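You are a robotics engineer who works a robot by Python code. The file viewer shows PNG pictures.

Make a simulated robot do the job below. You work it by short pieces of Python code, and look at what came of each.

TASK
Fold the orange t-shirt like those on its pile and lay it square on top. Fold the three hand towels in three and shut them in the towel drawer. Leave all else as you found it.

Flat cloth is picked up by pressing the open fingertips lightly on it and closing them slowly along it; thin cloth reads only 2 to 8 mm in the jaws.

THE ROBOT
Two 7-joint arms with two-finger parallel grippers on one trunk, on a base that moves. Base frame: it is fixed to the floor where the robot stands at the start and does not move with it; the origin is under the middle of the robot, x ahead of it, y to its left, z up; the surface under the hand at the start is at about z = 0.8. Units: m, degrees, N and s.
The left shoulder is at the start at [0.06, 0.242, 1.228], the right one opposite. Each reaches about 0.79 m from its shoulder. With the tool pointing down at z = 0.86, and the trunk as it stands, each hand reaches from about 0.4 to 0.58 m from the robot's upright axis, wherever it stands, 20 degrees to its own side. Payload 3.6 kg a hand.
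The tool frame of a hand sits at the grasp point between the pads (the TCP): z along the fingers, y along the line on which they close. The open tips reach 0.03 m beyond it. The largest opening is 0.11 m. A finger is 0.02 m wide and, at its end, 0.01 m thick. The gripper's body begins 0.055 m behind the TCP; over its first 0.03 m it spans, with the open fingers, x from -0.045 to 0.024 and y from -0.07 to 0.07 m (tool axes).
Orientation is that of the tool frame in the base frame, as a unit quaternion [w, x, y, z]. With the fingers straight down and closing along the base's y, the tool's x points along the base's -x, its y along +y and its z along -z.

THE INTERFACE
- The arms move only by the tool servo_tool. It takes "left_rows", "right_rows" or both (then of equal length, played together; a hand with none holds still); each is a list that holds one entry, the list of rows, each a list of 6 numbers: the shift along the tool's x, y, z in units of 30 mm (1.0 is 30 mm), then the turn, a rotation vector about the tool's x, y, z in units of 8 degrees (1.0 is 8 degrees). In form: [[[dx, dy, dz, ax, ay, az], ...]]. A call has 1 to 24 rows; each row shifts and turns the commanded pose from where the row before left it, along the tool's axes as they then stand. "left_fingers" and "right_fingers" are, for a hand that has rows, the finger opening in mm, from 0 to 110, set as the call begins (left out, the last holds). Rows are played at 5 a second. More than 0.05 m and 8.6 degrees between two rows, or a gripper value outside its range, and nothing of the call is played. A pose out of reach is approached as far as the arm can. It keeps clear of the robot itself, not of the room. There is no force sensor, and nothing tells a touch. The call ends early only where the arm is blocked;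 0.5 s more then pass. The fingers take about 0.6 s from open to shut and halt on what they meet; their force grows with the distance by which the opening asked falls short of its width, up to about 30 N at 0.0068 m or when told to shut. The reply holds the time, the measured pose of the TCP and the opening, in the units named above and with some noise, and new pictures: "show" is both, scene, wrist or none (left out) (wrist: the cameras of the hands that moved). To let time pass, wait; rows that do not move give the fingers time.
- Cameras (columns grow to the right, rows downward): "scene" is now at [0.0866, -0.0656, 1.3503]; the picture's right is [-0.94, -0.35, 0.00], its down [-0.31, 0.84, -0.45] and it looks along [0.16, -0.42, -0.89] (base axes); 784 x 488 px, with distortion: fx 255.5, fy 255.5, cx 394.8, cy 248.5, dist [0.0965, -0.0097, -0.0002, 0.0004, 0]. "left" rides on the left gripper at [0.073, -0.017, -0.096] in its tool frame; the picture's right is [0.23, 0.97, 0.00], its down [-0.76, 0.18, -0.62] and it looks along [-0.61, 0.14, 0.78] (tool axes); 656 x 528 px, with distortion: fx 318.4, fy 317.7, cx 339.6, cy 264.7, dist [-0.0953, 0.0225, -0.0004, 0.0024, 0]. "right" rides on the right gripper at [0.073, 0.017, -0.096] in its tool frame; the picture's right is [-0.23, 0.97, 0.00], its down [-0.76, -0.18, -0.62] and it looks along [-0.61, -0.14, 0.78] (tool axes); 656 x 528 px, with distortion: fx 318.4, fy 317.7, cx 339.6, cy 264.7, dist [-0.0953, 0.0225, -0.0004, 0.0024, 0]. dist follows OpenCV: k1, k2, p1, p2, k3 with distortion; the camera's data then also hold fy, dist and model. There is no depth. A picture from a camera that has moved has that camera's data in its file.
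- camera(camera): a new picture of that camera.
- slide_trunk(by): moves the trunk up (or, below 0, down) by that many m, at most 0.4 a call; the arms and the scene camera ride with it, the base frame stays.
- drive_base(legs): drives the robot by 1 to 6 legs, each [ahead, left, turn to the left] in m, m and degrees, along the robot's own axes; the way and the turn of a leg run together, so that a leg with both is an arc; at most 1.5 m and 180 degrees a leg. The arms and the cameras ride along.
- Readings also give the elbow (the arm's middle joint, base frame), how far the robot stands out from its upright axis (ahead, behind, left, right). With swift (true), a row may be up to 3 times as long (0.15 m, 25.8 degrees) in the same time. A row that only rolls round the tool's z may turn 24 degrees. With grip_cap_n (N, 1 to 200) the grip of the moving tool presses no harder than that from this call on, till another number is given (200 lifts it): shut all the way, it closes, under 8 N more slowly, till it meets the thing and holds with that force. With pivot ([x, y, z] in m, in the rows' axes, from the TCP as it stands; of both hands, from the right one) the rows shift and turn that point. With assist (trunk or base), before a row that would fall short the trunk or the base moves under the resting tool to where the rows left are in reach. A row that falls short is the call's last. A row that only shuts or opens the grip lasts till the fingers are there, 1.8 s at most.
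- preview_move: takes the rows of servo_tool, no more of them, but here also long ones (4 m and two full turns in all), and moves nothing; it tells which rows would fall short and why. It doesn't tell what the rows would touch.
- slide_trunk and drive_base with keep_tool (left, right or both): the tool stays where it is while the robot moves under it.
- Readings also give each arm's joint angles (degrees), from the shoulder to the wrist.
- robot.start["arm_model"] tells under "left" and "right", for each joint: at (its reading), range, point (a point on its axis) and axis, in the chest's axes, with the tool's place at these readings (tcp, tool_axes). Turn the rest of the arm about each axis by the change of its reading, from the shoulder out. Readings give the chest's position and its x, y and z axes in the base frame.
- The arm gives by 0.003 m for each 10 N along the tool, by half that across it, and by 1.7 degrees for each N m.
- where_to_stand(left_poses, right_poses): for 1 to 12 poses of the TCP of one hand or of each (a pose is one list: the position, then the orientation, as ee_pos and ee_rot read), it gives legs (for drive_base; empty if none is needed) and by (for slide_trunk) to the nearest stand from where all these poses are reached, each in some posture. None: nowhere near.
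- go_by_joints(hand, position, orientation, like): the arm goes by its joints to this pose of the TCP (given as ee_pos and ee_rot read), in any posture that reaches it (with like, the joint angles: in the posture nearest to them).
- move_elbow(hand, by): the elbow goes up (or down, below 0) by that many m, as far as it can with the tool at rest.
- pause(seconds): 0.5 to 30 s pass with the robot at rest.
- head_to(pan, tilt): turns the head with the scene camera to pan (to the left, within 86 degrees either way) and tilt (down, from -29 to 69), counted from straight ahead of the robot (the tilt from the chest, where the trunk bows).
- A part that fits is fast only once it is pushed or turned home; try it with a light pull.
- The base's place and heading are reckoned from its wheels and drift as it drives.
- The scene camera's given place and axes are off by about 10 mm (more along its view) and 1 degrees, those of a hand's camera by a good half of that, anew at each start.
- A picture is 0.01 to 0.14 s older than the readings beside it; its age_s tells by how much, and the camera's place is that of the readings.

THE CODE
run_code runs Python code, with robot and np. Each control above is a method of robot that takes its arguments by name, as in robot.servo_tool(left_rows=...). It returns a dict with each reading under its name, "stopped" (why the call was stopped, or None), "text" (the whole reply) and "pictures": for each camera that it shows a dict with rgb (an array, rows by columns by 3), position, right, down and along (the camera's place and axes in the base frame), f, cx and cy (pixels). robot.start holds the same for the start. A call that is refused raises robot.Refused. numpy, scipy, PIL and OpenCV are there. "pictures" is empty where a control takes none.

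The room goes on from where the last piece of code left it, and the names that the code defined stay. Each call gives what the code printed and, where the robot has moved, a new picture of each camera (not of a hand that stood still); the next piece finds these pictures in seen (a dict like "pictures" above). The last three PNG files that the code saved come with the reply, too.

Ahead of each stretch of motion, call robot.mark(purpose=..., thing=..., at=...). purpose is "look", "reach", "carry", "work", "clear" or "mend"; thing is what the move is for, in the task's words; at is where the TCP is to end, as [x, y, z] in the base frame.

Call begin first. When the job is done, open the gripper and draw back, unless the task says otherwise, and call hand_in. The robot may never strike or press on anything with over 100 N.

Request:
begin()

```text
The code runs in /workdir/runs/start0.
time: 0.0
left_ee_pos: [0.3505, -0.0059, 0.8233]
left_ee_rot: [0.004, 0.0, 1.0, -0.001]
left_opening: 0.11
left_joint angles: [18.9, -6.7, -42.3, 98.5, 62.2, -146.1, 102.6]
left_elbow: [0.148, 0.186, 0.9321]
right_ee_pos: [0.2704, -0.3128, 0.8432]
right_ee_rot: [0.002, 0.004, 1.0, -0.002]
right_opening: 0.11
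right_joint angles: [-9.3, 6.2, 12.4, 132.9, 115.9, 164.0, 100.7]
right_elbow: [0.0041, -0.2821, 0.9219]
trunk travel left (down, up): [-0.343, 0.42]
robot x, y, heading: [0.0014, -0.0002, 0.1]
stands out: [0.4, 0.27, 0.3, 0.38]
chest position: [0.0405, -0.0001, 1.2295]
chest axes: [[0.9937, 0.0, -0.112], [0.0, 1.0, 0.0001], [0.112, -0.0001, 0.9937]]
head pan, tilt: [-69.6, 63.2]
at 0 s; pictures: scene, right, left
```

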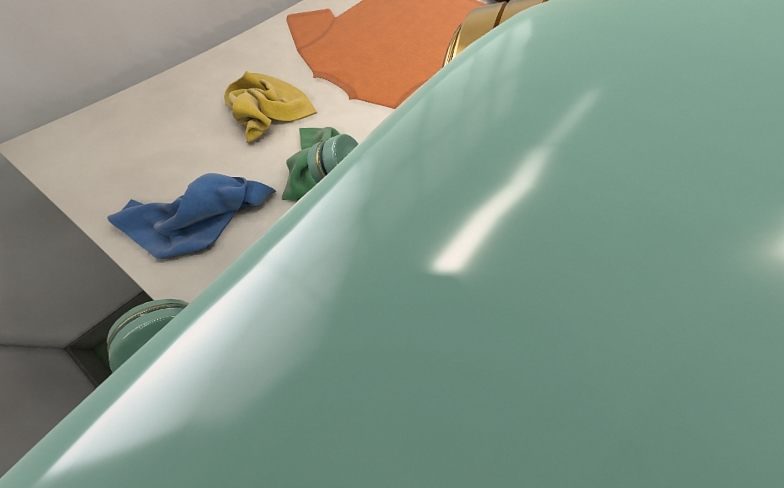

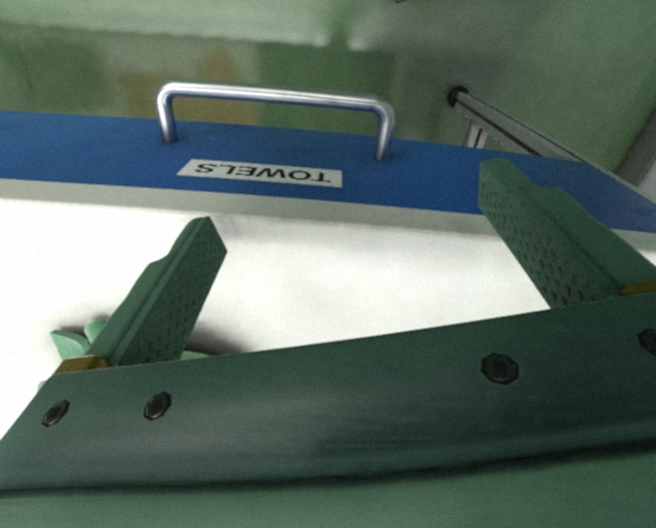

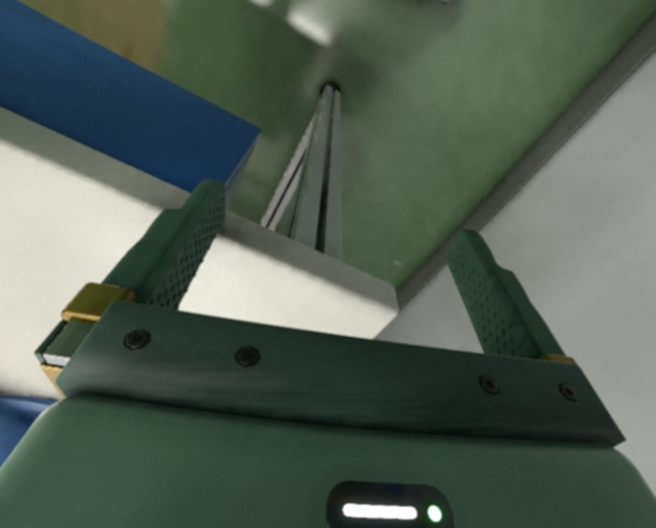

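```python
for k,v in robot.start.items():
    if k=='pictures':
        for c,p in v.items():
            print(c,{a:(b if a!='rgb' else b.shape) for a,b in p.items()})
    else: print(k,v)
print([m for m in dir(robot) if not m.startswith('_')])
```

```text
stopped None
text time: 0.0
left_ee_pos: [0.3505, -0.0059, 0.8233]
left_ee_rot: [0.004, 0.0, 1.0, -0.001]
left_opening: 0.11
left_joint angles: [18.9, -6.7, -42.3, 98.5, 62.2, -146.1, 102.6]
left_elbow: [0.148, 0.186, 0.9321]
right_ee_pos: [0.2704, -0.3128, 0.8432]
right_ee_rot: [0.002, 0.004, 1.0, -0.002]
right_opening: 0.11
right_joint angles: [-9.3, 6.2, 12.4, 132.9, 115.9, 164.0, 100.7]
right_elbow: [0.0041, -0.2821, 0.9219]
trunk travel left (down, up): [-0.343, 0.42]
robot x, y, heading: [0.0014, -0.0002, 0.1]
stands out: [0.4, 0.27, 0.3, 0.38]
chest position: [0.0405, -0.0001, 1.2295]
chest axes: [[0.9937, 0.0, -0.112], [0.0, 1.0, 0.0001], [0.112, -0.0001, 0.9937]]
head pan, tilt: [-69.6, 63.2]
time 0.0
left_ee_pos [0.3505, -0.0059, 0.8233]
left_ee_rot [0.004, 0.0, 1.0, -0.001]
left_opening 0.11
left_joint angles [18.9, -6.7, -42.3, 98.5, 62.2, -146.1, 102.6]
left_elbow [0.148, 0.186, 0.9321]
right_ee_pos [0.2704, -0.3128, 0.8432]
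right_ee_rot [0.002, 0.004, 1.0, -0.002]
right_opening 0.11
right_joint angles [-9.3, 6.2, 12.4, 132.9, 115.9, 164.0, 100.7]
right_elbow [0.0041, -0.2821, 0.9219]
trunk travel left (down, up) [-0.343, 0.42]
robot x, y, heading [0.0014, -0.0002, 0.1]
stands out [0.4, 0.27, 0.3, 0.38]
chest position [0.0405, -0.0001, 1.2295]
chest axes [[0.9937, 0.0, -0.112], [0.0, 1.0, 0.0001], [0.112, -0.0001, 0.9937]]
head pan, tilt [-69.6, 63.2]
scene {'position': array([ 0.0866, -0.0656,  1.3503]), 'right': array([-9.373e-01, -3.486e-01,  2.000e-04]), 'down': array([-0.3111,  0.8364, -0.4513]), 'along': array([ 0.1571, -0.4231, -0.8924]), 'f': 255.5, 'cx': 394.8, 'cy': 248.5, 'fy': 255.5, 'dist': array([ 0.0965, -0.0097, -0.0002,  0.0004,  0.    ]), 'model': 'radial', 'age_s': 0.05, 'rgb': (488, 784, 3)}
right {'position': array([ 0.1987, -0.2948,  0.9382]), 'right': array([ 0.2343,  0.9722, -0.002 ]), 'down': array([ 0.7577, -0.1814,  0.6268]), 'along': array([ 0.6091, -0.1483, -0.7791]), 'f': 318.4, 'cx': 339.6, 'cy': 264.7, 'fy': 317.7, 'dist': array([-0.0953,  0.0225, -0.0004,  0.0024,  0.    ]), 'model': 'radial', 'age_s': 0.049, 'rgb': (528, 656, 3)}
left {'position': array([ 0.2784, -0.0223,  0.9188]), 'right': array([-0.2285,  0.9736, -0.0024]), 'down': array([0.7569, 0.1791, 0.6285]), 'along': array([ 0.6123,  0.1417, -0.7779]), 'f': 318.4, 'cx': 339.6, 'cy': 264.7, 'fy': 317.7, 'dist': array([-0.0953,  0.0225, -0.0004,  0.0024,  0.    ]), 'model': 'radial', 'age_s': 0.033, 'rgb': (528, 656, 3)}
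arm_model {'left': {'at': [18.95, -6.66, -42.27, 98.49, 62.22, -146.07, 102.56], 'range': [[-66.0, 170.0], [-23.0, 147.0], [-147.0, 147.0], [2.0, 144.0], [-164.0, 164.0], [-164.0, 164.0], [-172.0, 172.0]], 'point': [[0.0196, 0.1738, 0.0002], [0.0196, 0.2419, 0.0002], [0.0498, 0.231, -0.0877], [0.14, 0.1861, -0.2837], [0.2093, 0.1206, -0.268], [0.3306, -0.0054, -0.18], [0.3371, -0.0055, -0.2346]], 'axis': [[0.0, -1.0, 0.0001], [0.9457, 0.0, 0.325], [-0.3228, 0.1162, 0.9393], [-0.664, -0.735, -0.1373], [-0.6194, 0.6436, -0.4496], [-0.8987, 0.1888, 0.3959], [-0.1189, 0.0012, 0.9929]], 'slides': [False, False, False, False, False, False, False], 'tcp': [0.3532, -0.0057, -0.3686], 'tool_axes': [[-0.9929, -0.0002, -0.1189], [0.0, 1.0, -0.0012], [0.1189, -0.0012, -0.9929]]}, 'right': {'at': [-9.27, 6.2, 12.41, 132.89, 115.92, 164.03, 100.65], 'range': [[-66.0, 170.0], [-23.0, 147.0], [-147.0, 147.0], [2.0, 144.0], [-164.0, 164.0], [-164.0, 164.0], [-172.0, 172.0]], 'point': [[0.0196, -0.1735, 0.0002], [0.0196, -0.2416, 0.0003], [0.0046, -0.2517, -0.0916], [-0.002, -0.2815, -0.3098], [0.0891, -0.2957, -0.2809], [0.2493, -0.312, -0.1693], [0.2556, -0.3122, -0.224]], 'axis': [[0.0, -1.0, 0.0001], [-0.987, 0.0, 0.1607], [-0.1598, -0.1082, -0.9812], [-0.1952, -0.9709, 0.1388], [0.8177, -0.0829, 0.5697], [0.9046, 0.1511, -0.3985], [0.116, -0.0036, -0.9932]], 'slides': [False, False, False, False, False, False, False], 'tcp': [0.2713, -0.3127, -0.3581], 'tool_axes': [[-0.9932, 0.0085, -0.116], [0.0088, 1.0, -0.0026], [0.116, -0.0036, -0.9932]]}}
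['Refused', 'start']
at 0 s; pictures: none, as the robot has not moved
```

```python
import cv2
from PIL import Image
def save(p,name,scale=1):
    im=Image.fromarray(p['rgb'] if isinstance(p,dict) else p)
    if scale!=1: im=im.resize((int(im.width*scale),int(im.height*scale)),Image.LANCZOS)
    im.save(name)
robot.mark(purpose="look",thing="table with t-shirt, towels and drawer",at=[0.2704,-0.3128,0.8432])
r1=robot.head_to(pan=-45,tilt=35)
P1=r1['pictures']['scene']
save(P1,'a.png',2)
print(r1['text'])
```

```text
time: 1.3
left_ee_pos: [0.3505, -0.0059, 0.8233]
left_ee_rot: [0.004, 0.0, 1.0, -0.001]
left_opening: 0.11
left_joint angles: [18.9, -6.7, -42.3, 98.5, 62.2, -146.1, 102.6]
left_elbow: [0.148, 0.186, 0.9321]
right_ee_pos: [0.2704, -0.3127, 0.8432]
right_ee_rot: [0.002, 0.004, 1.0, -0.002]
right_opening: 0.11
right_joint angles: [-9.3, 6.2, 12.4, 132.9, 115.9, 164.0, 100.7]
right_elbow: [0.0041, -0.2821, 0.9219]
trunk travel left (down, up): [-0.343, 0.42]
robot x, y, heading: [0.0014, -0.0002, 0.1]
stands out: [0.4, 0.27, 0.3, 0.38]
chest position: [0.0405, -0.0001, 1.2295]
chest axes: [[0.9937, 0.0, -0.112], [0.0, 1.0, 0.0001], [0.112, -0.0001, 0.9937]]
head pan, tilt: [-45.1, 35.1]
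at 1 s; pictures: scene, a.png
```

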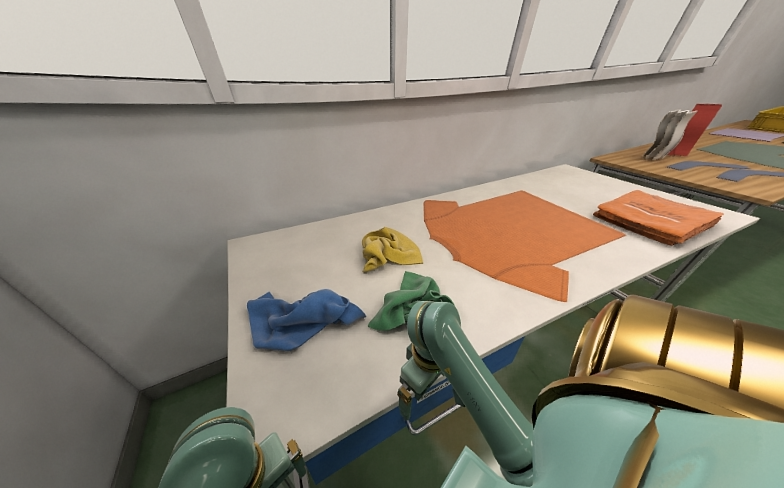

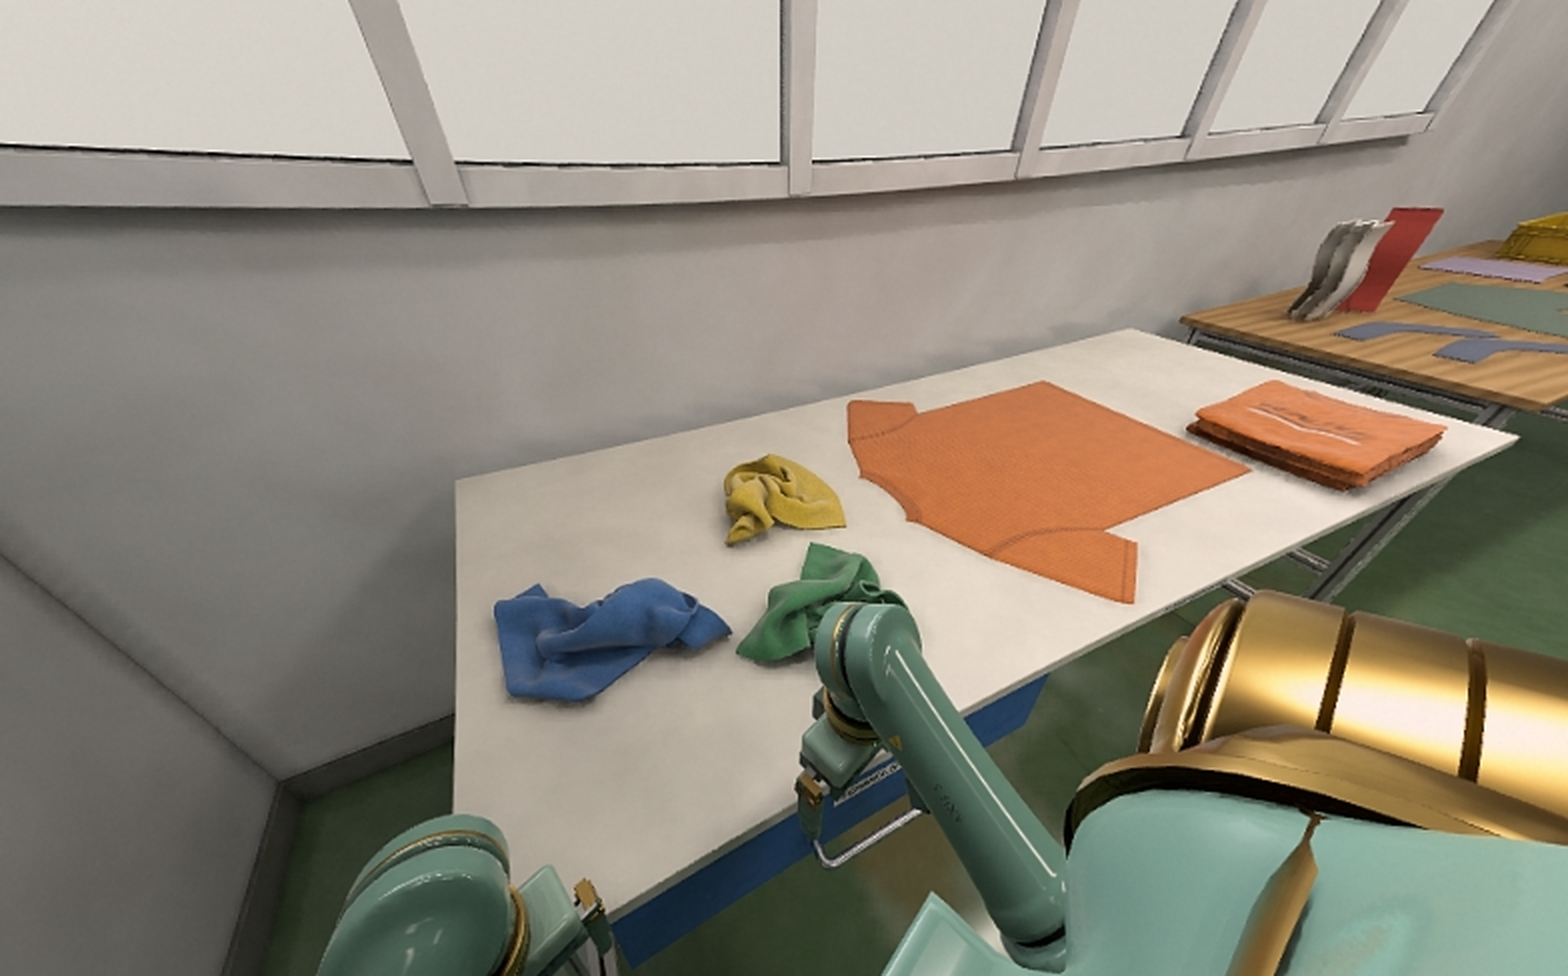

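```python
from scipy.spatial.transform import Rotation as Rot
def Kd(p):
    K=np.array([[p['f'],0,p['cx']],[0,p.get('fy',p['f']),p['cy']],[0,0,1.]])
    return K,np.array(p.get('dist',np.zeros(5)),float)
def camR(p): return np.array([p['right'],p['down'],p['along']],float)  # rows
def ray(p,uv):
    K,d=Kd(p)
    uv=np.array(uv,float).reshape(-1,1,2)
    n=cv2.undistortPointsIter(uv,K,d,None,None,(cv2.TERM_CRITERIA_COUNT|cv2.TERM_CRITERIA_EPS,100,1e-9)).reshape(-1,2)
    v=np.c_[n,np.ones(len(n))]@camR(p)
    return v/np.linalg.norm(v,axis=1,keepdims=True)
def onz(p,uv,z):
    v=ray(p,uv); o=np.array(p['position'],float)
    t=(z-o[2])/v[:,2]
    return o+v*t[:,None]
def proj(p,X):
    X=np.array(X,float).reshape(-1,3)
    c=(X-np.array(p['position']))@camR(p).T
    K,d=Kd(p)
    x=c[:,0]/c[:,2]; y=c[:,1]/c[:,2]
    r2=x*x+y*y
    k=1+d[0]*r2+d[1]*r2**2+d[4]*r2**3
    xd=x*k+2*d[2]*x*y+d[3]*(r2+2*x*x); yd=y*k+d[2]*(r2+2*y*y)+2*d[3]*x*y
    u=K[0,0]*xd+K[0,2]; v=K[1,1]*yd+K[1,2]
    bad=(c[:,2]<=0.01)|(r2>4.5)
    u[bad]=-1e4; v[bad]=-1e4
    return np.c_[u,v]
def tri(ps,uvs):
    A=np.zeros((3,3)); b=np.zeros(3); L=[]
    for p,uv in zip(ps,uvs):
        v=ray(p,uv)[0]; o=np.array(p['position']); M=np.eye(3)-np.outer(v,v); A+=M; b+=M@o; L.append((o,v))
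    X=np.linalg.solve(A,b)
    return X,[np.linalg.norm(np.cross(X-o,v)) for o,v in L]
def ortho(p,x0,x1,y0,y1,z,res=0.001,grid=0.05,name=None,marks=None):
    # picture: up = +x, right = -y
    xs=np.arange(x1,x0,-res); ys=np.arange(y1,y0,-res)
    Y,X=np.meshgrid(ys,xs)
    uv=proj(p,np.c_[X.ravel(),Y.ravel(),np.full(X.size,z)]).astype(np.float32)
    im=cv2.remap(p['rgb'],uv[:,0].reshape(X.shape),uv[:,1].reshape(X.shape),cv2.INTER_CUBIC)
    im=np.ascontiguousarray(im)
    if grid:
        ov=im.copy()
        for x in np.arange(np.ceil(x0/grid)*grid,x1,grid):
            r=int(round((x1-x)/res)); cv2.line(ov,(0,r),(im.shape[1],r),(0,0,0),1)
        for y in np.arange(np.ceil(y0/grid)*grid,y1,grid):
            c=int(round((y1-y)/res)); cv2.line(ov,(c,0),(c,im.shape[0]),(0,0,0),1)
        im=cv2.addWeighted(ov,0.22,im,0.78,0)
        for x in np.arange(np.ceil(x0/grid)*grid,x1,grid):
            r=int(round((y1-y1+x1-x)/res)); cv2.putText(im,'%.2f'%x,(2,r-2),cv2.FONT_HERSHEY_SIMPLEX,0.4,(255,0,0),1)
        for y in np.arange(np.ceil(y0/grid)*grid,y1,grid):
            c=int(round((y1-y)/res)); cv2.putText(im,'%.2f'%y,(c+2,12),cv2.FONT_HERSHEY_SIMPLEX,0.4,(255,0,0),1)
    if marks is not None:
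        for m in marks:
            cv2.circle(im,(int(round((y1-m[1])/res)),int(round((x1-m[0])/res))),4,(255,0,255),1)
    if name: Image.fromarray(im).save(name)
    return im
ortho(P1,0.1,1.2,-1.9,0.2,0.8,res=0.0015,grid=0.1,name='o.png')
for n,uv in dict(BL=(228,240),BR=(566,164),FR=(759,218),F1=(304,461),F2=(600,298)).items(): print(n,onz(P1,uv,0.8))
print({a:b for a,b in P1.items() if a!='rgb'})
```

```text
BL [[ 1.25381854 -0.23158144  0.8       ]]
BR [[ 0.60621565 -2.2456678   0.8       ]]
FR [[-0.19792006 -1.9069911   0.8       ]]
F1 [[ 0.37584415 -0.0838853   0.8       ]]
F2 [[ 0.10392389 -0.92337553  0.8       ]]
{'position': array([ 0.1331, -0.0713,  1.3929]), 'right': array([-7.085e-01, -7.057e-01,  1.000e-04]), 'down': array([-0.4056,  0.4071, -0.8184]), 'along': array([ 0.5775, -0.5799, -0.5747]), 'f': 255.5, 'cx': 394.8, 'cy': 248.5, 'fy': 255.5, 'dist': array([ 0.0965, -0.0097, -0.0002,  0.0004,  0.    ]), 'model': 'radial', 'age_s': 0.019}
at 1 s; pictures: o.png
```

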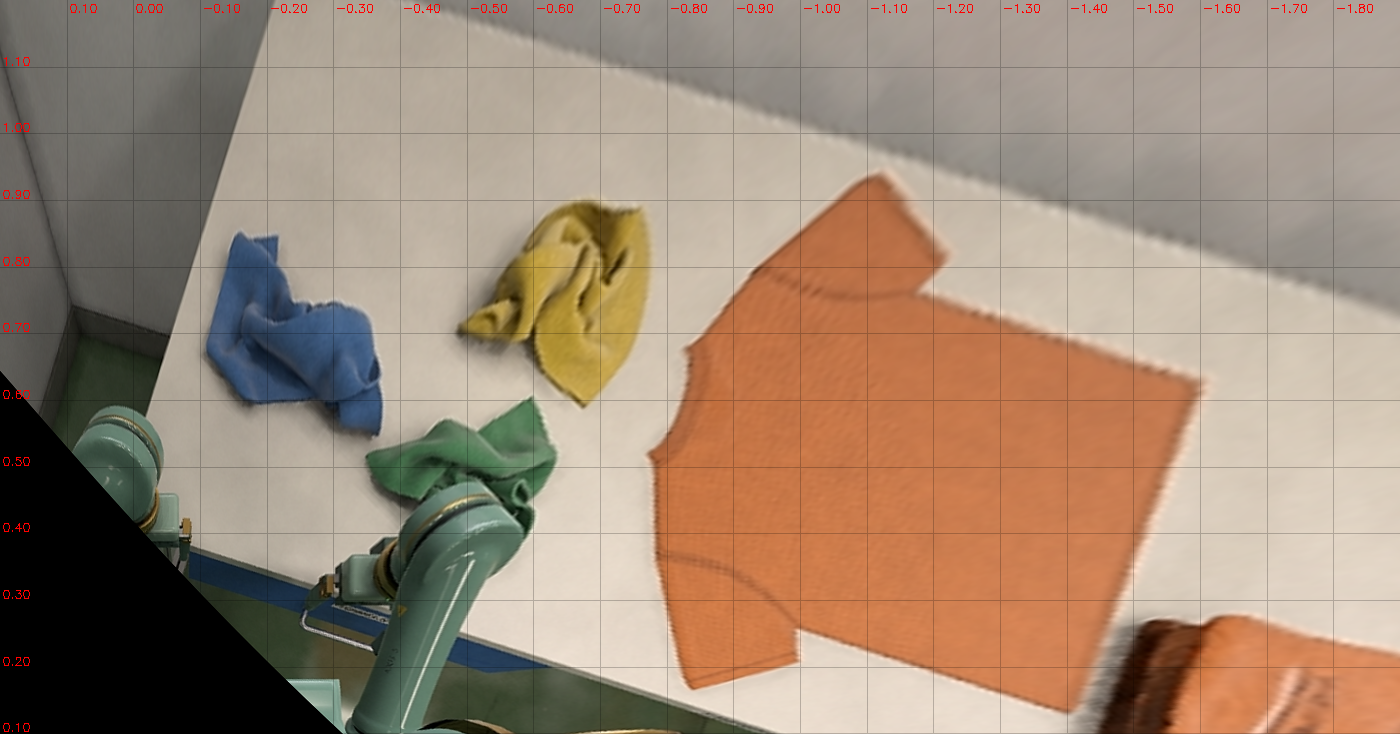

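```python
S0=robot.start['pictures']
save(S0['right'],'r.png',2); save(S0['left'],'l.png',2)
ortho(P1,-0.4,1.3,-2.4,0.2,0.8,res=0.002,grid=0.1,name='o.png')
```

```text
at 1 s; pictures: r.png, l.png, o.png
```

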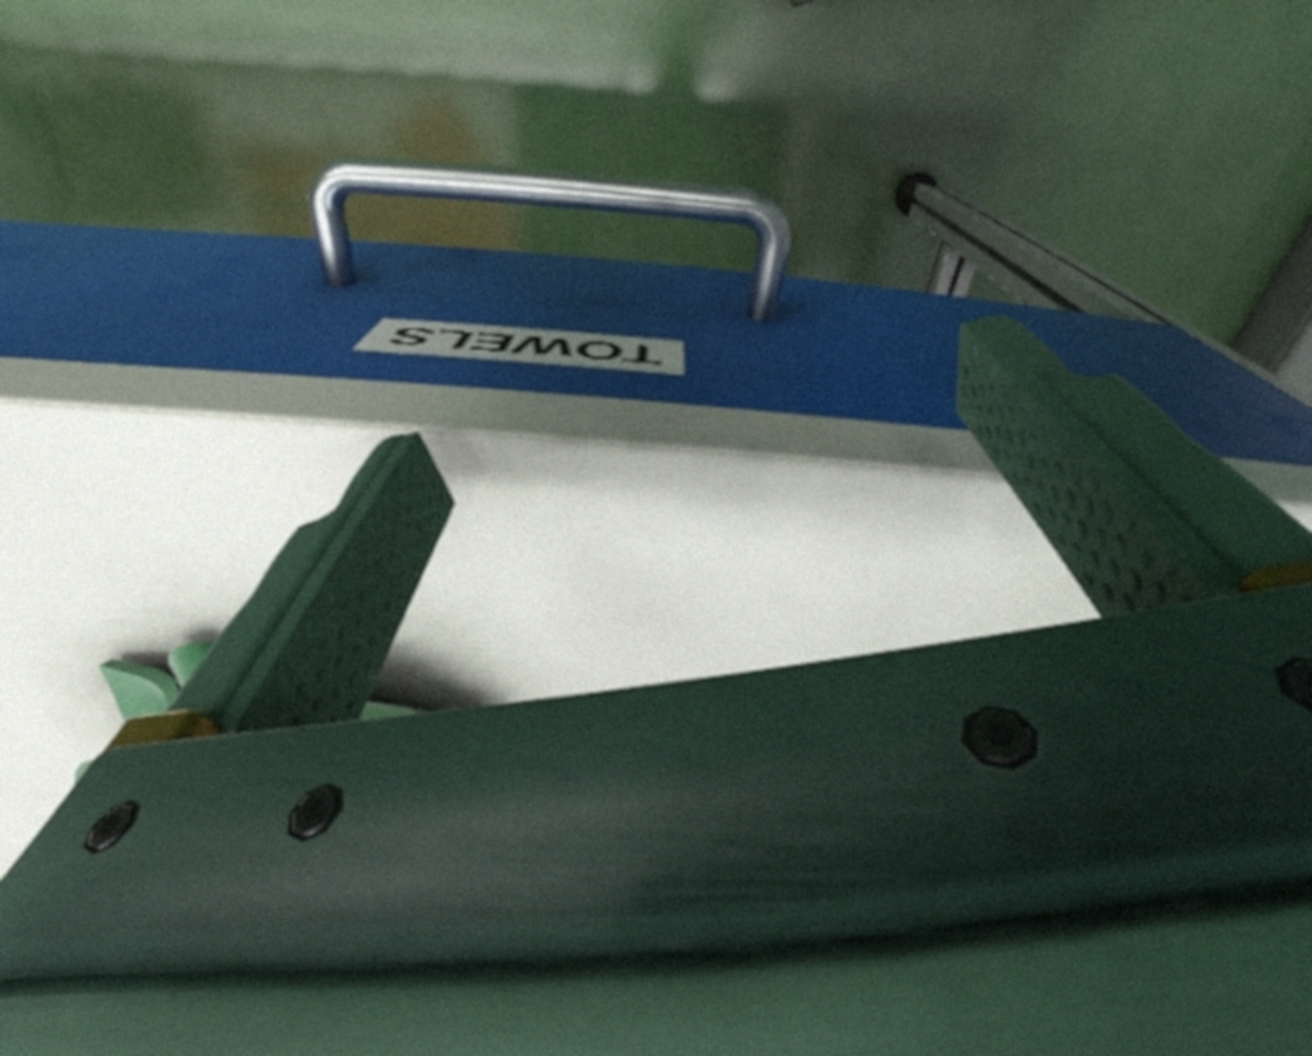

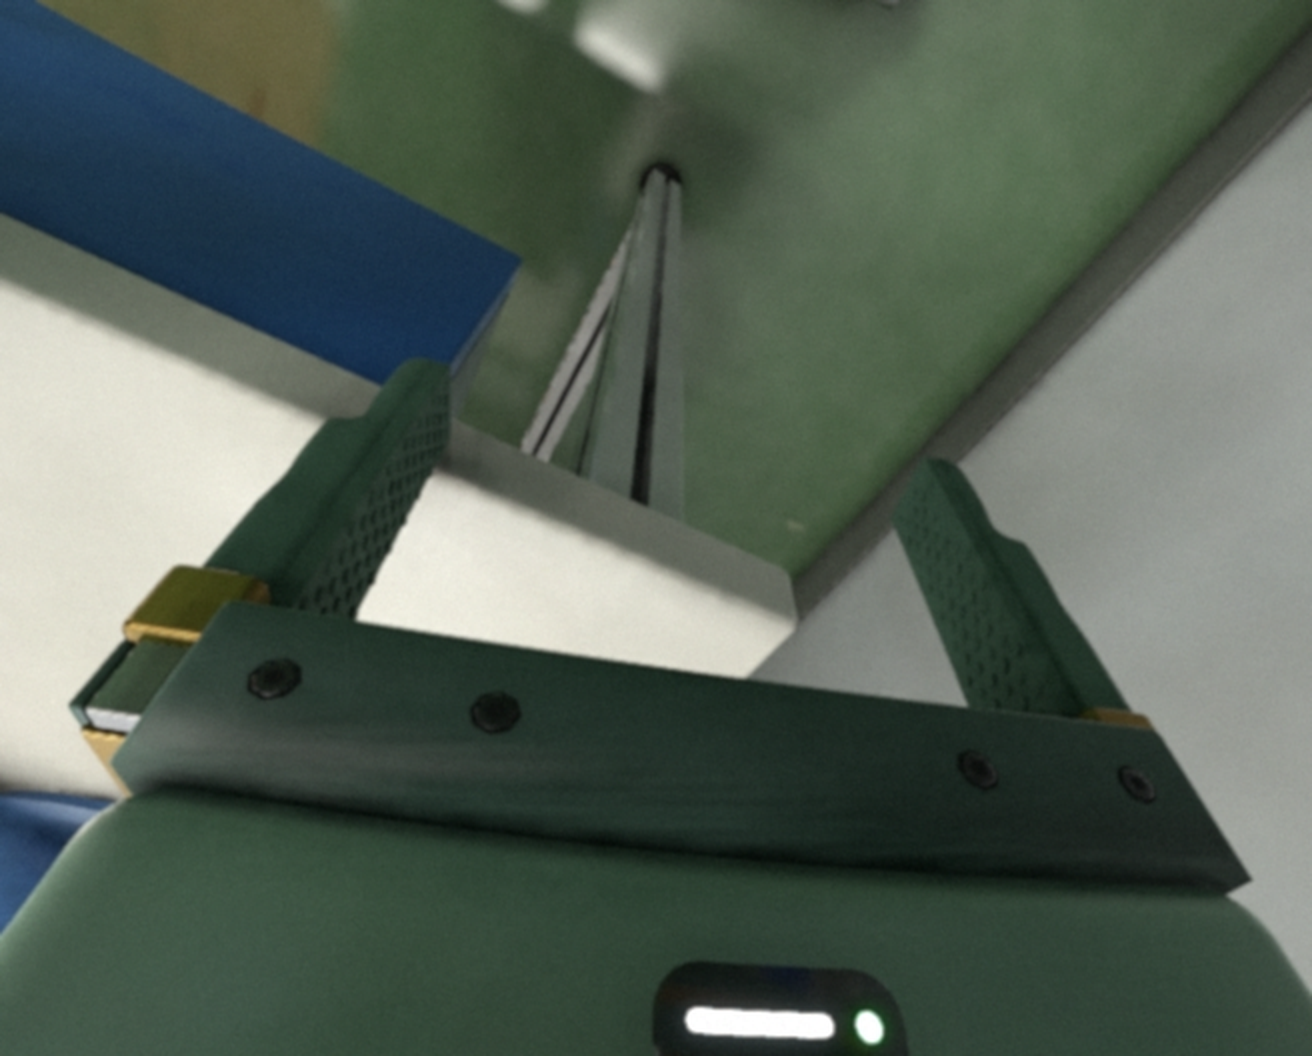

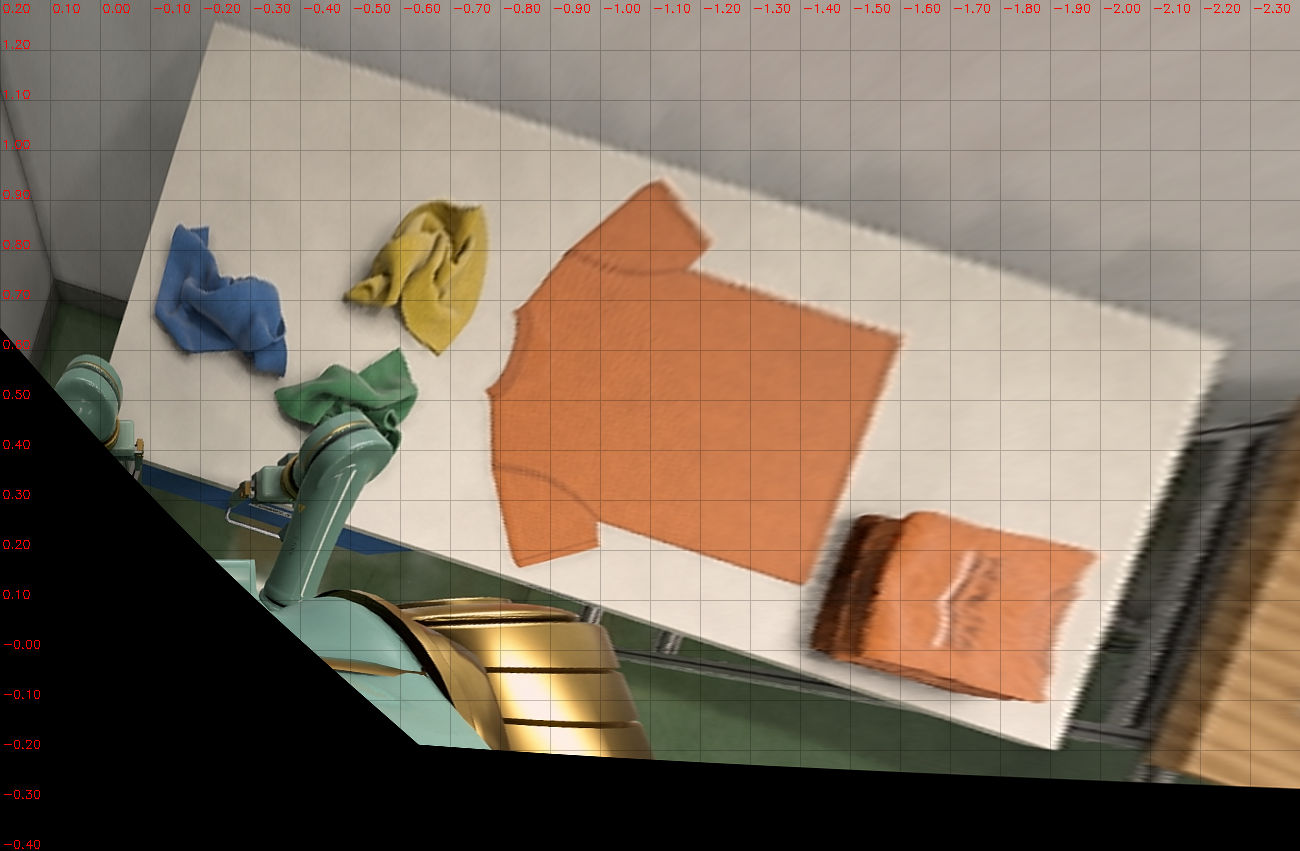

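```python
R0,L0=S0['right'],S0['left']
for z in [0.72,0.74,0.76,0.78,0.8]:
    a=onz(R0,[(0,198.5),(190,210),(400,227),(480,234),(650,250)],z)
    b=onz(L0,[(0,138),(150,206),(220,236),(398,310)],z)
    c=onz(P1,[(306,459),(397,404),(483,354),(600,297),(759,218)],z)
    n=np.array([np.cos(np.radians(-18)),np.sin(np.radians(-18))])
    print(z,np.round(a[:,:2]@n,3),np.round(b[:,:2]@n,3),np.round(c[:,:2]@n,3))
def crop(p,u0,v0,u1,v1,s,name,step=20):
    im=p['rgb'][v0:v1,u0:u1]
    im=cv2.resize(im,None,fx=s,fy=s,interpolation=cv2.INTER_CUBIC)
    im=np.ascontiguousarray(im)
    for u in range((u0//step+1)*step,u1,step):
        x=int((u-u0+0.5)*s); cv2.line(im,(x,0),(x,8),(255,0,0),1); cv2.putText(im,str(u),(x-12,20),cv2.FONT_HERSHEY_SIMPLEX,0.4,(255,0,0),1)
    for v in range((v0//step+1)*step,v1,step):
        y=int((v-v0+0.5)*s); cv2.line(im,(0,y),(8,y),(255,0,0),1); cv2.putText(im,str(v),(10,y+4),cv2.FONT_HERSHEY_SIMPLEX,0.4,(255,0,0),1)
    Image.fromarray(im).save(name)
crop(P1,280,320,540,488,5,'c.png')
crop(P1,560,160,784,270,6,'d.png')
```

```text
0.72 [0.408 0.409 0.412 0.413 0.416] [0.434 0.434 0.433 0.427] [0.416 0.418 0.423 0.419 0.435]
0.74 [0.396 0.397 0.4   0.401 0.403] [0.418 0.418 0.416 0.412] [0.408 0.41  0.415 0.411 0.427]
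0.76 [0.384 0.385 0.388 0.389 0.391] [0.401 0.401 0.4   0.396] [0.4   0.402 0.407 0.403 0.418]
0.78 [0.373 0.374 0.376 0.377 0.379] [0.385 0.385 0.384 0.38 ] [0.392 0.394 0.399 0.395 0.41 ]
0.8 [0.361 0.362 0.364 0.364 0.366] [0.369 0.369 0.368 0.365] [0.384 0.386 0.391 0.387 0.401]
at 1 s; pictures: c.png, d.png
```

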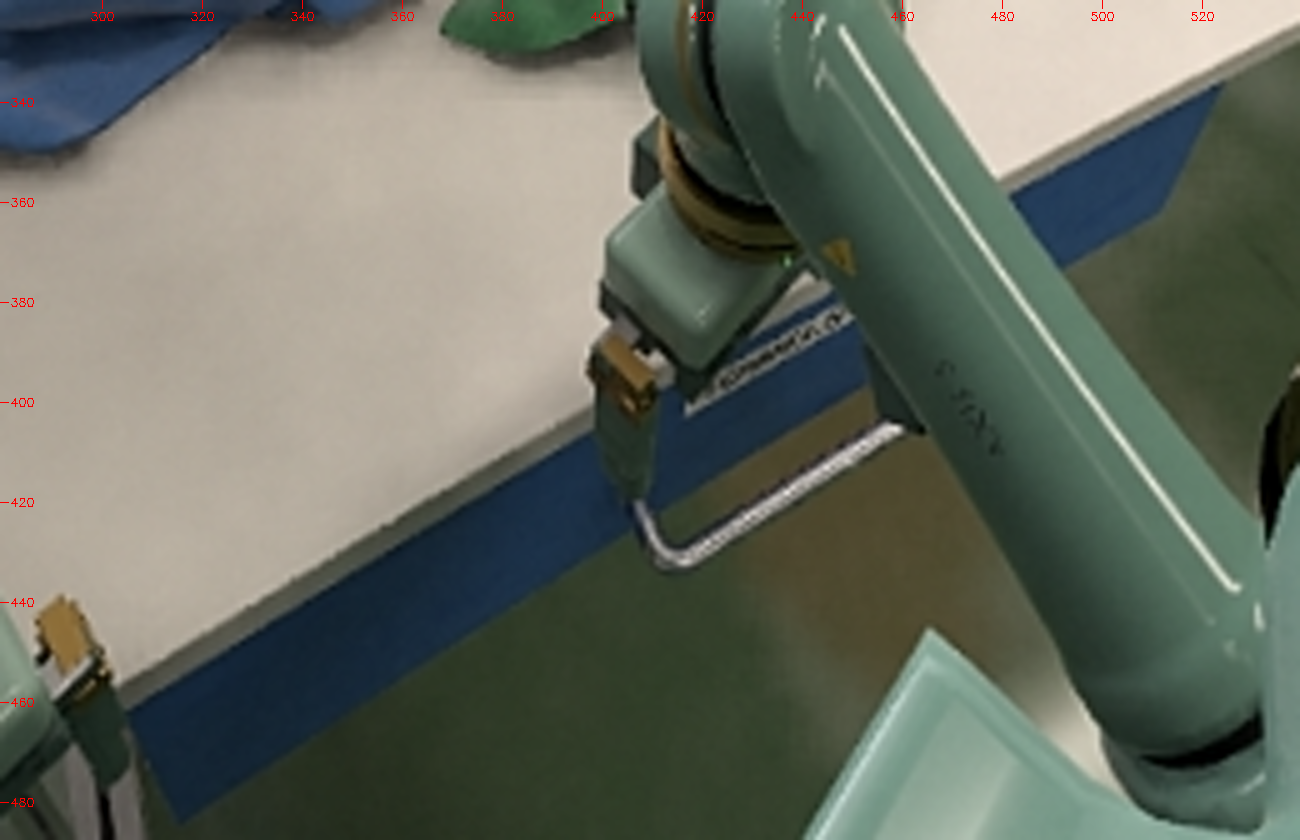

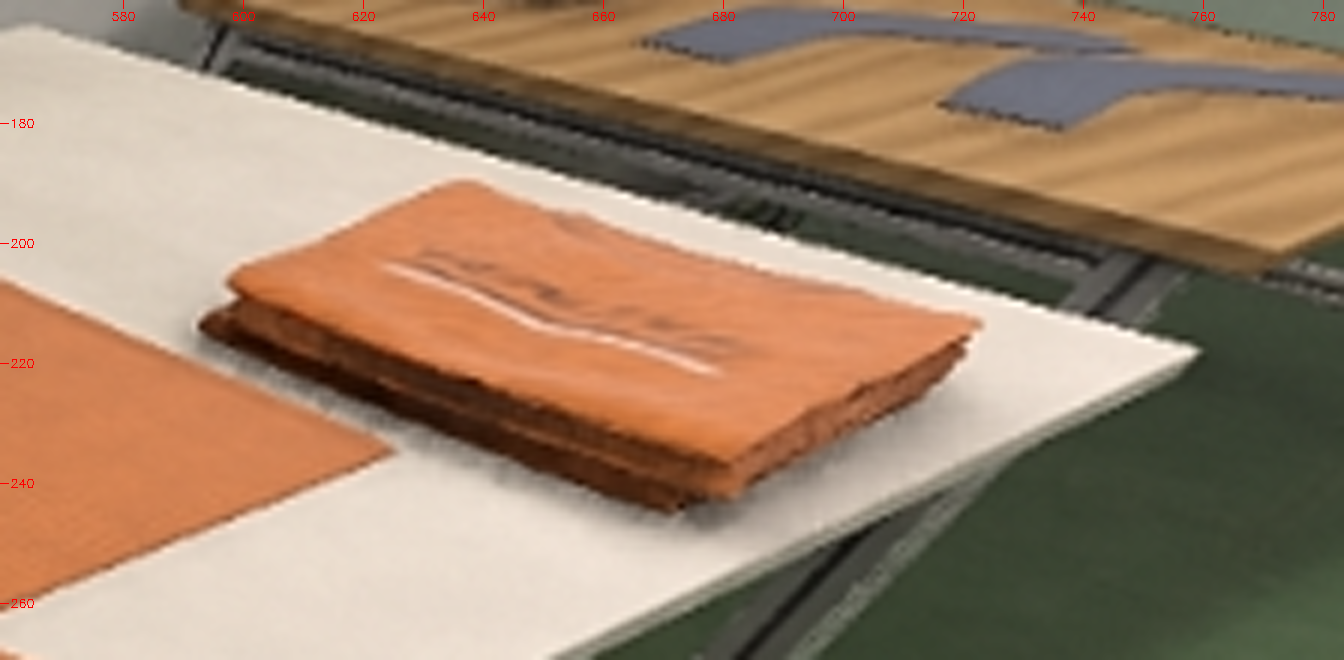

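```python
def q2R(q): return Rot.from_quat([q[1],q[2],q[3],q[0]])
def R2q(R):
    q=R.as_quat(); return [float(q[3]),float(q[0]),float(q[1]),float(q[2])]
DOWN=q2R([0,0,1,0])
def ori(yaw=0,tilt=0,tdir=0):
    # fingers down, closing along y turned by yaw; then finger direction tilted by tilt toward heading tdir
    ax=np.array([np.sin(np.radians(tdir)),-np.cos(np.radians(tdir)),0])
    return Rot.from_rotvec(ax*np.radians(tilt))*Rot.from_euler('z',yaw,degrees=True)*DOWN
print(ori(0,30,0).apply([0,0,1]))
for tilt in [0,30,45,60]:
  for x in [0.5,0.6,0.7,0.8,0.9,1.0,1.1]:
    r=robot.where_to_stand(left_poses=[[x,0.2,0.82]+R2q(ori(0,tilt))])
    print(tilt,x,r['text'].replace('\n',' | ')[:200])
```

```text
[ 0.5        0.        -0.8660254]
0 0.5 legs: [] | by: -0.1
0 0.6 legs: [] | by: -0.2
0 0.7 legs: [[0.075, 0.0, 0.0]] | by: -0.3
0 0.8 legs: [[0.15, 0.075, 0.0], [0.0, 0.0, -15.0]] | by: -0.2
0 0.9 legs: [[0.225, 0.225, 0.0], [0.0, 0.0, -30.0]] | by: -0.2
0 1.0 legs: [[0.675, 0.225, 0.0]] | by: 0.0
0 1.1 legs: [[0.675, 0.225, 0.0]] | by: -0.1
30 0.5 legs: [] | by: 0.0
30 0.6 legs: [] | by: -0.1
30 0.7 legs: [] | by: -0.2
30 0.8 legs: [[0.075, 0.0, 0.0]] | by: -0.3
30 0.9 legs: [[0.15, 0.075, 0.0], [0.0, 0.0, -15.0]] | by: -0.2
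30 1.0 legs: [[0.225, 0.225, 0.0], [0.0, 0.0, -30.0]] | by: -0.2
30 1.1 legs: [[0.675, 0.225, 0.0]] | by: 0.0
45 0.5 legs: [] | by: 0.0
45 0.6 legs: [] | by: -0.1
45 0.7 legs: [] | by: -0.2
45 0.8 legs: [[0.075, 0.0, 0.0]] | by: -0.2
45 0.9 legs: [[0.075, 0.0, 0.0], [0.0, 0.0, -15.0]] | by: -0.3
45 1.0 legs: [[0.15, 0.075, 0.0], [0.0, 0.0, -30.0]] | by: -0.2
45 1.1 legs: [[0.675, 0.225, 0.0]] | by: 0.0
60 0.5 legs: [] | by: 0.0
60 0.6 legs: [] | by: -0.1
60 0.7 legs: [] | by: -0.2
60 0.8 legs: [] | by: -0.3
60 0.9 legs: [[0.075, 0.0, 0.0]] | by: -0.3
60 1.0 legs: [[0.075, 0.075, 0.0], [0.0, 0.0, -30.0]] | by: -0.3
60 1.1 legs: [[0.675, 0.225, 0.0]] | by: 0.0
at 1 s; pictures: scene
```

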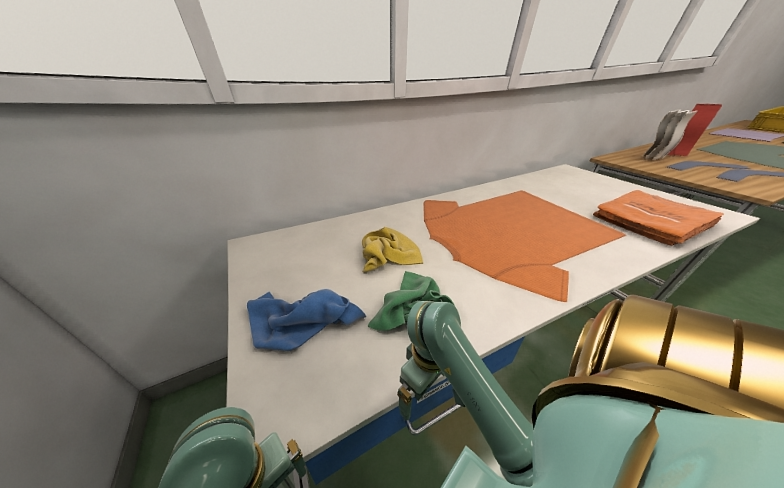

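```python
ortho(P1,-1.0,1.3,-2.4,0.4,0.0,res=0.003,grid=0.2,name='o.png')
AM=robot.start['arm_model']
def fk(hand,q,full=False):
    m=AM[hand]; R=np.eye(3); t=np.zeros(3); pts=[]; axs=[]
    for i in range(7):
        a=np.array(m['axis'][i]); a=a/np.linalg.norm(a); p=np.array(m['point'][i])
        pts.append(R@p+t); axs.append(R@a)
        Ri=Rot.from_rotvec(a*np.radians(q[i]-m['at'][i])).as_matrix()
        t=R@(p-Ri@p)+t; R=R@Ri
    T=np.array(m['tool_axes']).T
    if full: return R@np.array(m['tcp'])+t,R@T,np.array(pts),np.array(axs)
    return R@np.array(m['tcp'])+t,R@T
for h in ['left','right']:
    p,T,pts,axs=fk(h,[0]*7,True); print(h,np.round(p,3)); print(np.round(T,2)); print(np.round(pts,3)); print(np.round(axs,2))
for z in [0.2,0.3,0.4,0.6,0.8]: print(z,onz(P1,[(466,445),(441,487),(505,478)],z).round(3).tolist())
```

```text
left [ 0.02   0.242 -0.79 ]
[[-1. -0.  0.]
 [-0.  1. -0.]
 [-0. -0. -1.]]
[[ 0.02   0.174  0.   ]
 [ 0.02   0.242  0.   ]
 [ 0.02   0.242 -0.093]
 [ 0.049  0.242 -0.312]
 [ 0.02   0.242 -0.404]
 [ 0.02   0.242 -0.6  ]
 [ 0.02   0.242 -0.655]]
[[ 0.   -1.    0.  ]
 [ 1.   -0.    0.  ]
 [-0.    0.    1.  ]
 [ 0.   -1.    0.  ]
 [-0.    0.    1.  ]
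 [-0.   -0.87  0.5 ]
 [-0.    0.    1.  ]]
right [ 0.02  -0.242 -0.79 ]
[[-1.  0.  0.]
 [ 0.  1. -0.]
 [-0. -0. -1.]]
[[ 0.02  -0.174  0.   ]
 [ 0.02  -0.242  0.   ]
 [ 0.02  -0.242 -0.093]
 [ 0.049 -0.242 -0.312]
 [ 0.02  -0.242 -0.404]
 [ 0.02  -0.242 -0.6  ]
 [ 0.02  -0.242 -0.655]]
[[ 0.   -1.    0.  ]
 [-1.   -0.   -0.  ]
 [ 0.   -0.   -1.  ]
 [-0.   -1.    0.  ]
 [ 0.   -0.   -1.  ]
 [ 0.   -0.87 -0.5 ]
 [ 0.   -0.   -1.  ]]
0.2 [[0.229, -0.549, 0.2], [0.229, -0.389, 0.2], [0.09, -0.567, 0.2]]
0.3 [[0.221, -0.509, 0.3], [0.221, -0.363, 0.3], [0.094, -0.525, 0.3]]
0.4 [[0.213, -0.469, 0.4], [0.213, -0.336, 0.4], [0.097, -0.484, 0.4]]
0.6 [[0.197, -0.389, 0.6], [0.197, -0.283, 0.6], [0.105, -0.401, 0.6]]
0.8 [[0.181, -0.309, 0.8], [0.181, -0.229, 0.8], [0.112, -0.318, 0.8]]
at 1 s; pictures: o.png
```

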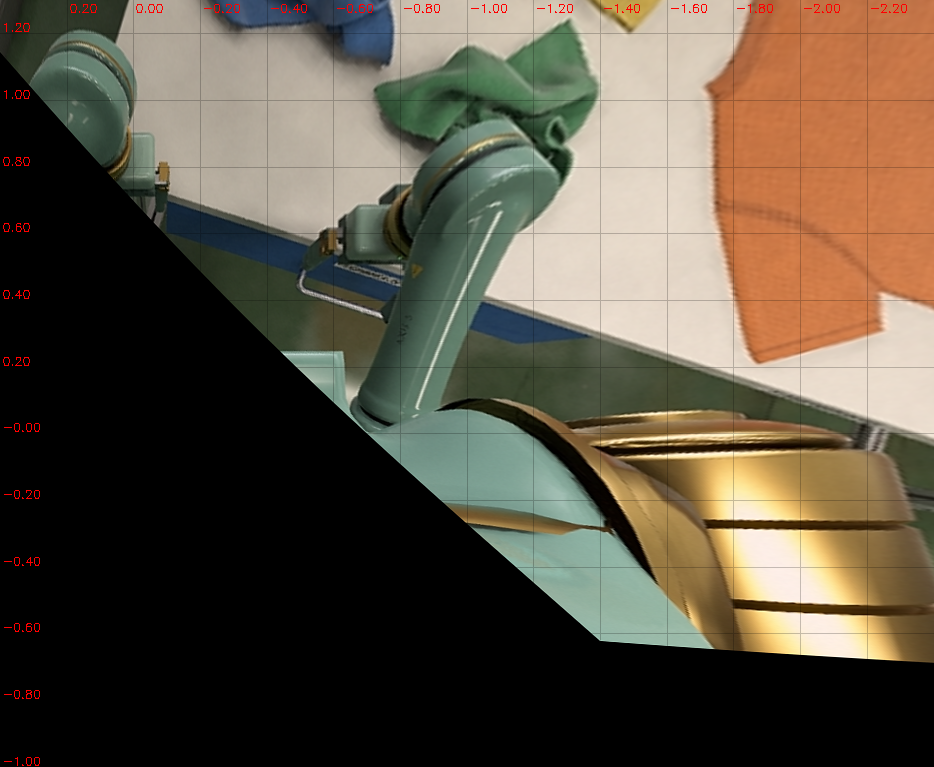

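```python
from scipy.spatial.transform import Slerp
from scipy.optimize import least_squares
from scipy.interpolate import PchipInterpolator, CubicSpline
ST={'r':r1}
CMD={}
def sync(r=None,hands=('left','right')):
    r=r or ST['r']
    for h in hands: CMD[h]=(np.array(r[h+'_ee_pos'],float),q2R(r[h+'_ee_rot']))
sync()
def brief(r=None):
    r=r or ST['r']
    s='t=%.1f stopped=%s'%(r['time'],r['stopped'])
    for h in ('left','right'):
        p=np.array(r[h+'_ee_pos']); e=p-CMD[h][0]; a=np.degrees((q2R(r[h+'_ee_rot'])*CMD[h][1].inv()).magnitude())
        s+='\n %s p=%s err_mm=%s ang=%.1f open=%.4f q=%s elbow=%s'%(h,p.round(4).tolist(),(e*1000).round(1).tolist(),a,r[h+'_opening'],r[h+'_joint angles'],r[h+'_elbow'])
    s+='\n base=%s chest=%s out=%s'%(r['robot x, y, heading'],r['chest position'],r['stands out'])
    print(s)
def rows_of(start,poses):
    p,R=start; rows=[]
    for p2,R2 in poses:
        d=R.inv().apply(np.array(p2)-p)/0.03; a=np.degrees((R.inv()*R2).as_rotvec())/8
        rows.append([float(x) for x in np.r_[d,a]]); p,R=np.array(p2),R2
    return rows
def play(L=None,R=None,lf=None,rf=None,show=None,quiet=False,**kw):
    n=max(len(L or []),len(R or []))
    if L and len(L)<n: L=L+[L[-1]]*(n-len(L))
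    if R and len(R)<n: R=R+[R[-1]]*(n-len(R))
    k=int(np.ceil(n/24)); cuts=np.linspace(0,n,k+1).round().astype(int)
    for i in range(k):
        a,b=cuts[i],cuts[i+1]; args=dict(kw)
        if L:
            args['left_rows']=[rows_of(CMD['left'],L[a:b])]
            if lf is not None and i==0: args['left_fingers']=lf
        if R:
            args['right_rows']=[rows_of(CMD['right'],R[a:b])]
            if rf is not None and i==0: args['right_fingers']=rf
        if show and i==k-1: args['show']=show
        r=robot.servo_tool(**args); ST['r']=r
        if r['stopped']:
            print('STOPPED',r['stopped']); print(r['text'])
            sync(r,[h for h,x in (('left',L),('right',R)) if x]); return r
        if L: CMD['left']=(np.array(L[b-1][0],float),L[b-1][1])
        if R: CMD['right']=(np.array(R[b-1][0],float),R[b-1][1])
    if not quiet: brief(r)
    return r
def prev(L=None,R=None):
    n=max(len(L or []),len(R or []))
    idx=np.unique(np.linspace(0,n-1,min(n,24)).round().astype(int))
    args={}
    if L: args['left_rows']=[rows_of(CMD['left'],[L[min(i,len(L)-1)] for i in idx])]
    if R: args['right_rows']=[rows_of(CMD['right'],[R[min(i,len(R)-1)] for i in idx])]
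    r=robot.preview_move(**args); print('PREVIEW:',r['text'][:900]); return r
def paths(W,v=0.04,w=7.5,ease=0.25,n=None,start=None):
    """W: {hand:[(p,R),...]} with equal numbers of waypoints; smooth, synchronised rows"""
    hs=list(W); K=len(W[hs[0]])
    full={h:[(start or CMD)[h]]+[(np.array(p,float),R) for p,R in W[h]] for h in hs}
    seg=[max(max(np.linalg.norm(full[h][i+1][0]-full[h][i][0])/v,np.degrees((full[h][i].__getitem__(1).inv()*full[h][i+1][1]).magnitude())/w) for h in hs)+1e-3 for i in range(K)]
    t=np.r_[0,np.cumsum(seg)]; T=t[-1]
    N=n or max(1,int(np.ceil(T*(1+ease*0.8))))
    while True:
        u=np.arange(1,N+1)/N
        u=(1-ease)*u+ease*(3*u**2-2*u**3)
        out={}; ok=True
        for h in hs:
            P=PchipInterpolator(t,np.array([x[0] for x in full[h]]))(u*T)
            Rs=Slerp(t,Rot.concatenate([x[1] for x in full[h]]))(np.clip(u*T,0,T))
            out[h]=[(P[i],Rs[i]) for i in range(N)]
            rw=np.array(rows_of(full[h][0],out[h]))
            if np.linalg.norm(rw[:,:3],axis=1).max()*0.03>0.0495 or np.linalg.norm(rw[:,3:],axis=1).max()*8>8.5: ok=False
        if ok: return out.get('left'),out.get('right')
        N+=1
def chestT(r=None):
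    r=r or ST['r']; return np.array(r['chest position']),np.array(r['chest axes']).T
def ik(hand,p,R,q0,chest=None,reg=0.002):
    c,C=chest or chestT()
    pc=C.T@(np.array(p)-c); Rc=C.T@R.as_matrix()
    lo,hi=np.array(AM[hand]['range']).T
    q0=np.clip(np.array(q0,float),lo+0.5,hi-0.5)
    def f(q):
        a,T=fk(hand,q)
        return np.r_[(a-pc)*100,Rot.from_matrix(T@Rc.T).as_rotvec()*30,(q-q0)*reg]
    s=least_squares(f,q0,bounds=(lo,hi),max_nfev=60)
    a,T,pts,_=fk(hand,s.x,True)
    return s.x,np.linalg.norm(a-pc),np.degrees(Rot.from_matrix(T@Rc.T).magnitude()),C@pts[3]+c
c,C=chestT(); ch=(c+[0,0,-0.1],C)
for h,sg in (('left',1),('right',-1)):
  for yaw in (0,-180*sg):
    q=list(ST['r'][h+'_joint angles'])
    if yaw: q[6]-=180
    for x,z,tl in [(0.35,0.98,20),(0.3,0.82,0),(0.42,0.82,20),(0.55,0.92,30),(0.68,0.82,35),(0.74,0.82,45)]:
        q,e,ea,el=ik(h,[x,0.3*sg,z],ori(yaw,tl),q,ch)
        print(h,yaw,x,z,tl,q.round(0),round(e,4),round(ea,1),el.round(2))
```

```text
left 0 0.35 0.98 20 [  39.   65.  -16.  144.  127. -139.  111.] 0.0054 0.6 [0.16 0.52 1.02]
left 0 0.3 0.82 0 [   8.   55.  -16.  137.  107. -136.   99.] 0.0 0.0 [0.09 0.49 0.94]
left 0 0.42 0.82 20 [  16.   43.  -16.  126.   78. -120.   75.] 0.0 0.0 [0.13 0.45 0.9 ]
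left 0 0.55 0.92 30 [  42.   34.  -19.  108.   78. -124.   69.] 0.0 0.0 [0.24 0.41 0.93]
left 0 0.68 0.82 35 [ 53.  24. -31.  66.  52. -79.  38.] 0.0 0.0 [0.29 0.36 0.95]
left 0 0.74 0.82 45 [ 61.  19. -34.  46.  44. -55.  27.] 0.0 0.0 [0.32 0.33 0.97]
left -180 0.35 0.98 20 [  39.   65.  -16.  144.  127. -139.  -69.] 0.0054 0.6 [0.16 0.52 1.02]
left -180 0.3 0.82 0 [   8.   55.  -16.  137.  107. -136.  -81.] 0.0 0.0 [0.09 0.49 0.94]
left -180 0.42 0.82 20 [  16.   43.  -16.  126.   78. -120. -105.] 0.0 0.0 [0.13 0.45 0.9 ]
left -180 0.55 0.92 30 [  42.   34.  -19.  108.   78. -124. -111.] 0.0 0.0 [0.24 0.41 0.93]
left -180 0.68 0.82 35 [  53.   24.  -31.   66.   52.  -79. -142.] 0.0 0.0 [0.29 0.36 0.95]
left -180 0.74 0.82 45 [  61.   19.  -34.   46.   44.  -55. -153.] 0.0 0.0 [0.32 0.33 0.97]
right 0 0.35 0.98 20 [ 28.  50.  -6. 144. 164. 164. 153.] 0.0281 2.5 [ 0.16 -0.48  0.95]
right 0 0.3 0.82 0 [  5.  44.  -8. 137. 162. 157. 153.] 0.0 0.0 [ 0.08 -0.46  0.9 ]
right 0 0.42 0.82 20 [ 13.  29.  -6. 126. 158. 133. 152.] 0.0 0.0 [ 0.12 -0.39  0.86]
right 0 0.55 0.92 30 [ 39.  25. -10. 108. 158. 132. 149.] 0.0 0.0 [ 0.24 -0.37  0.91]
right 0 0.68 0.82 35 [ 48.   8.  -2.  66. 164.  86. 153.] 0.0 0.0 [ 0.29 -0.29  0.92]
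right 0 0.74 0.82 45 [ 57.   1.  12.  46. 164.  61. 151.] 0.0 0.0 [ 0.32 -0.26  0.95]
right 180 0.35 0.98 20 [ 28.  50.  -6. 144. 164. 164. -27.] 0.0281 2.5 [ 0.16 -0.48  0.95]
right 180 0.3 0.82 0 [  5.  44.  -8. 137. 162. 157. -27.] 0.0 0.0 [ 0.08 -0.46  0.9 ]
right 180 0.42 0.82 20 [ 13.  29.  -6. 126. 158. 133. -28.] 0.0 0.0 [ 0.12 -0.39  0.86]
right 180 0.55 0.92 30 [ 40.  25. -10. 108. 158. 132. -31.] 0.0 0.0 [ 0.24 -0.37  0.91]
right 180 0.68 0.82 35 [ 48.   8.  -2.  66. 164.  86. -27.] 0.0 0.0 [ 0.29 -0.29  0.92]
right 180 0.74 0.82 45 [ 57.   1.  12.  46. 164.  61. -29.] 0.0 0.0 [ 0.32 -0.26  0.95]
at 1 s; pictures: none, as the robot has not moved
```

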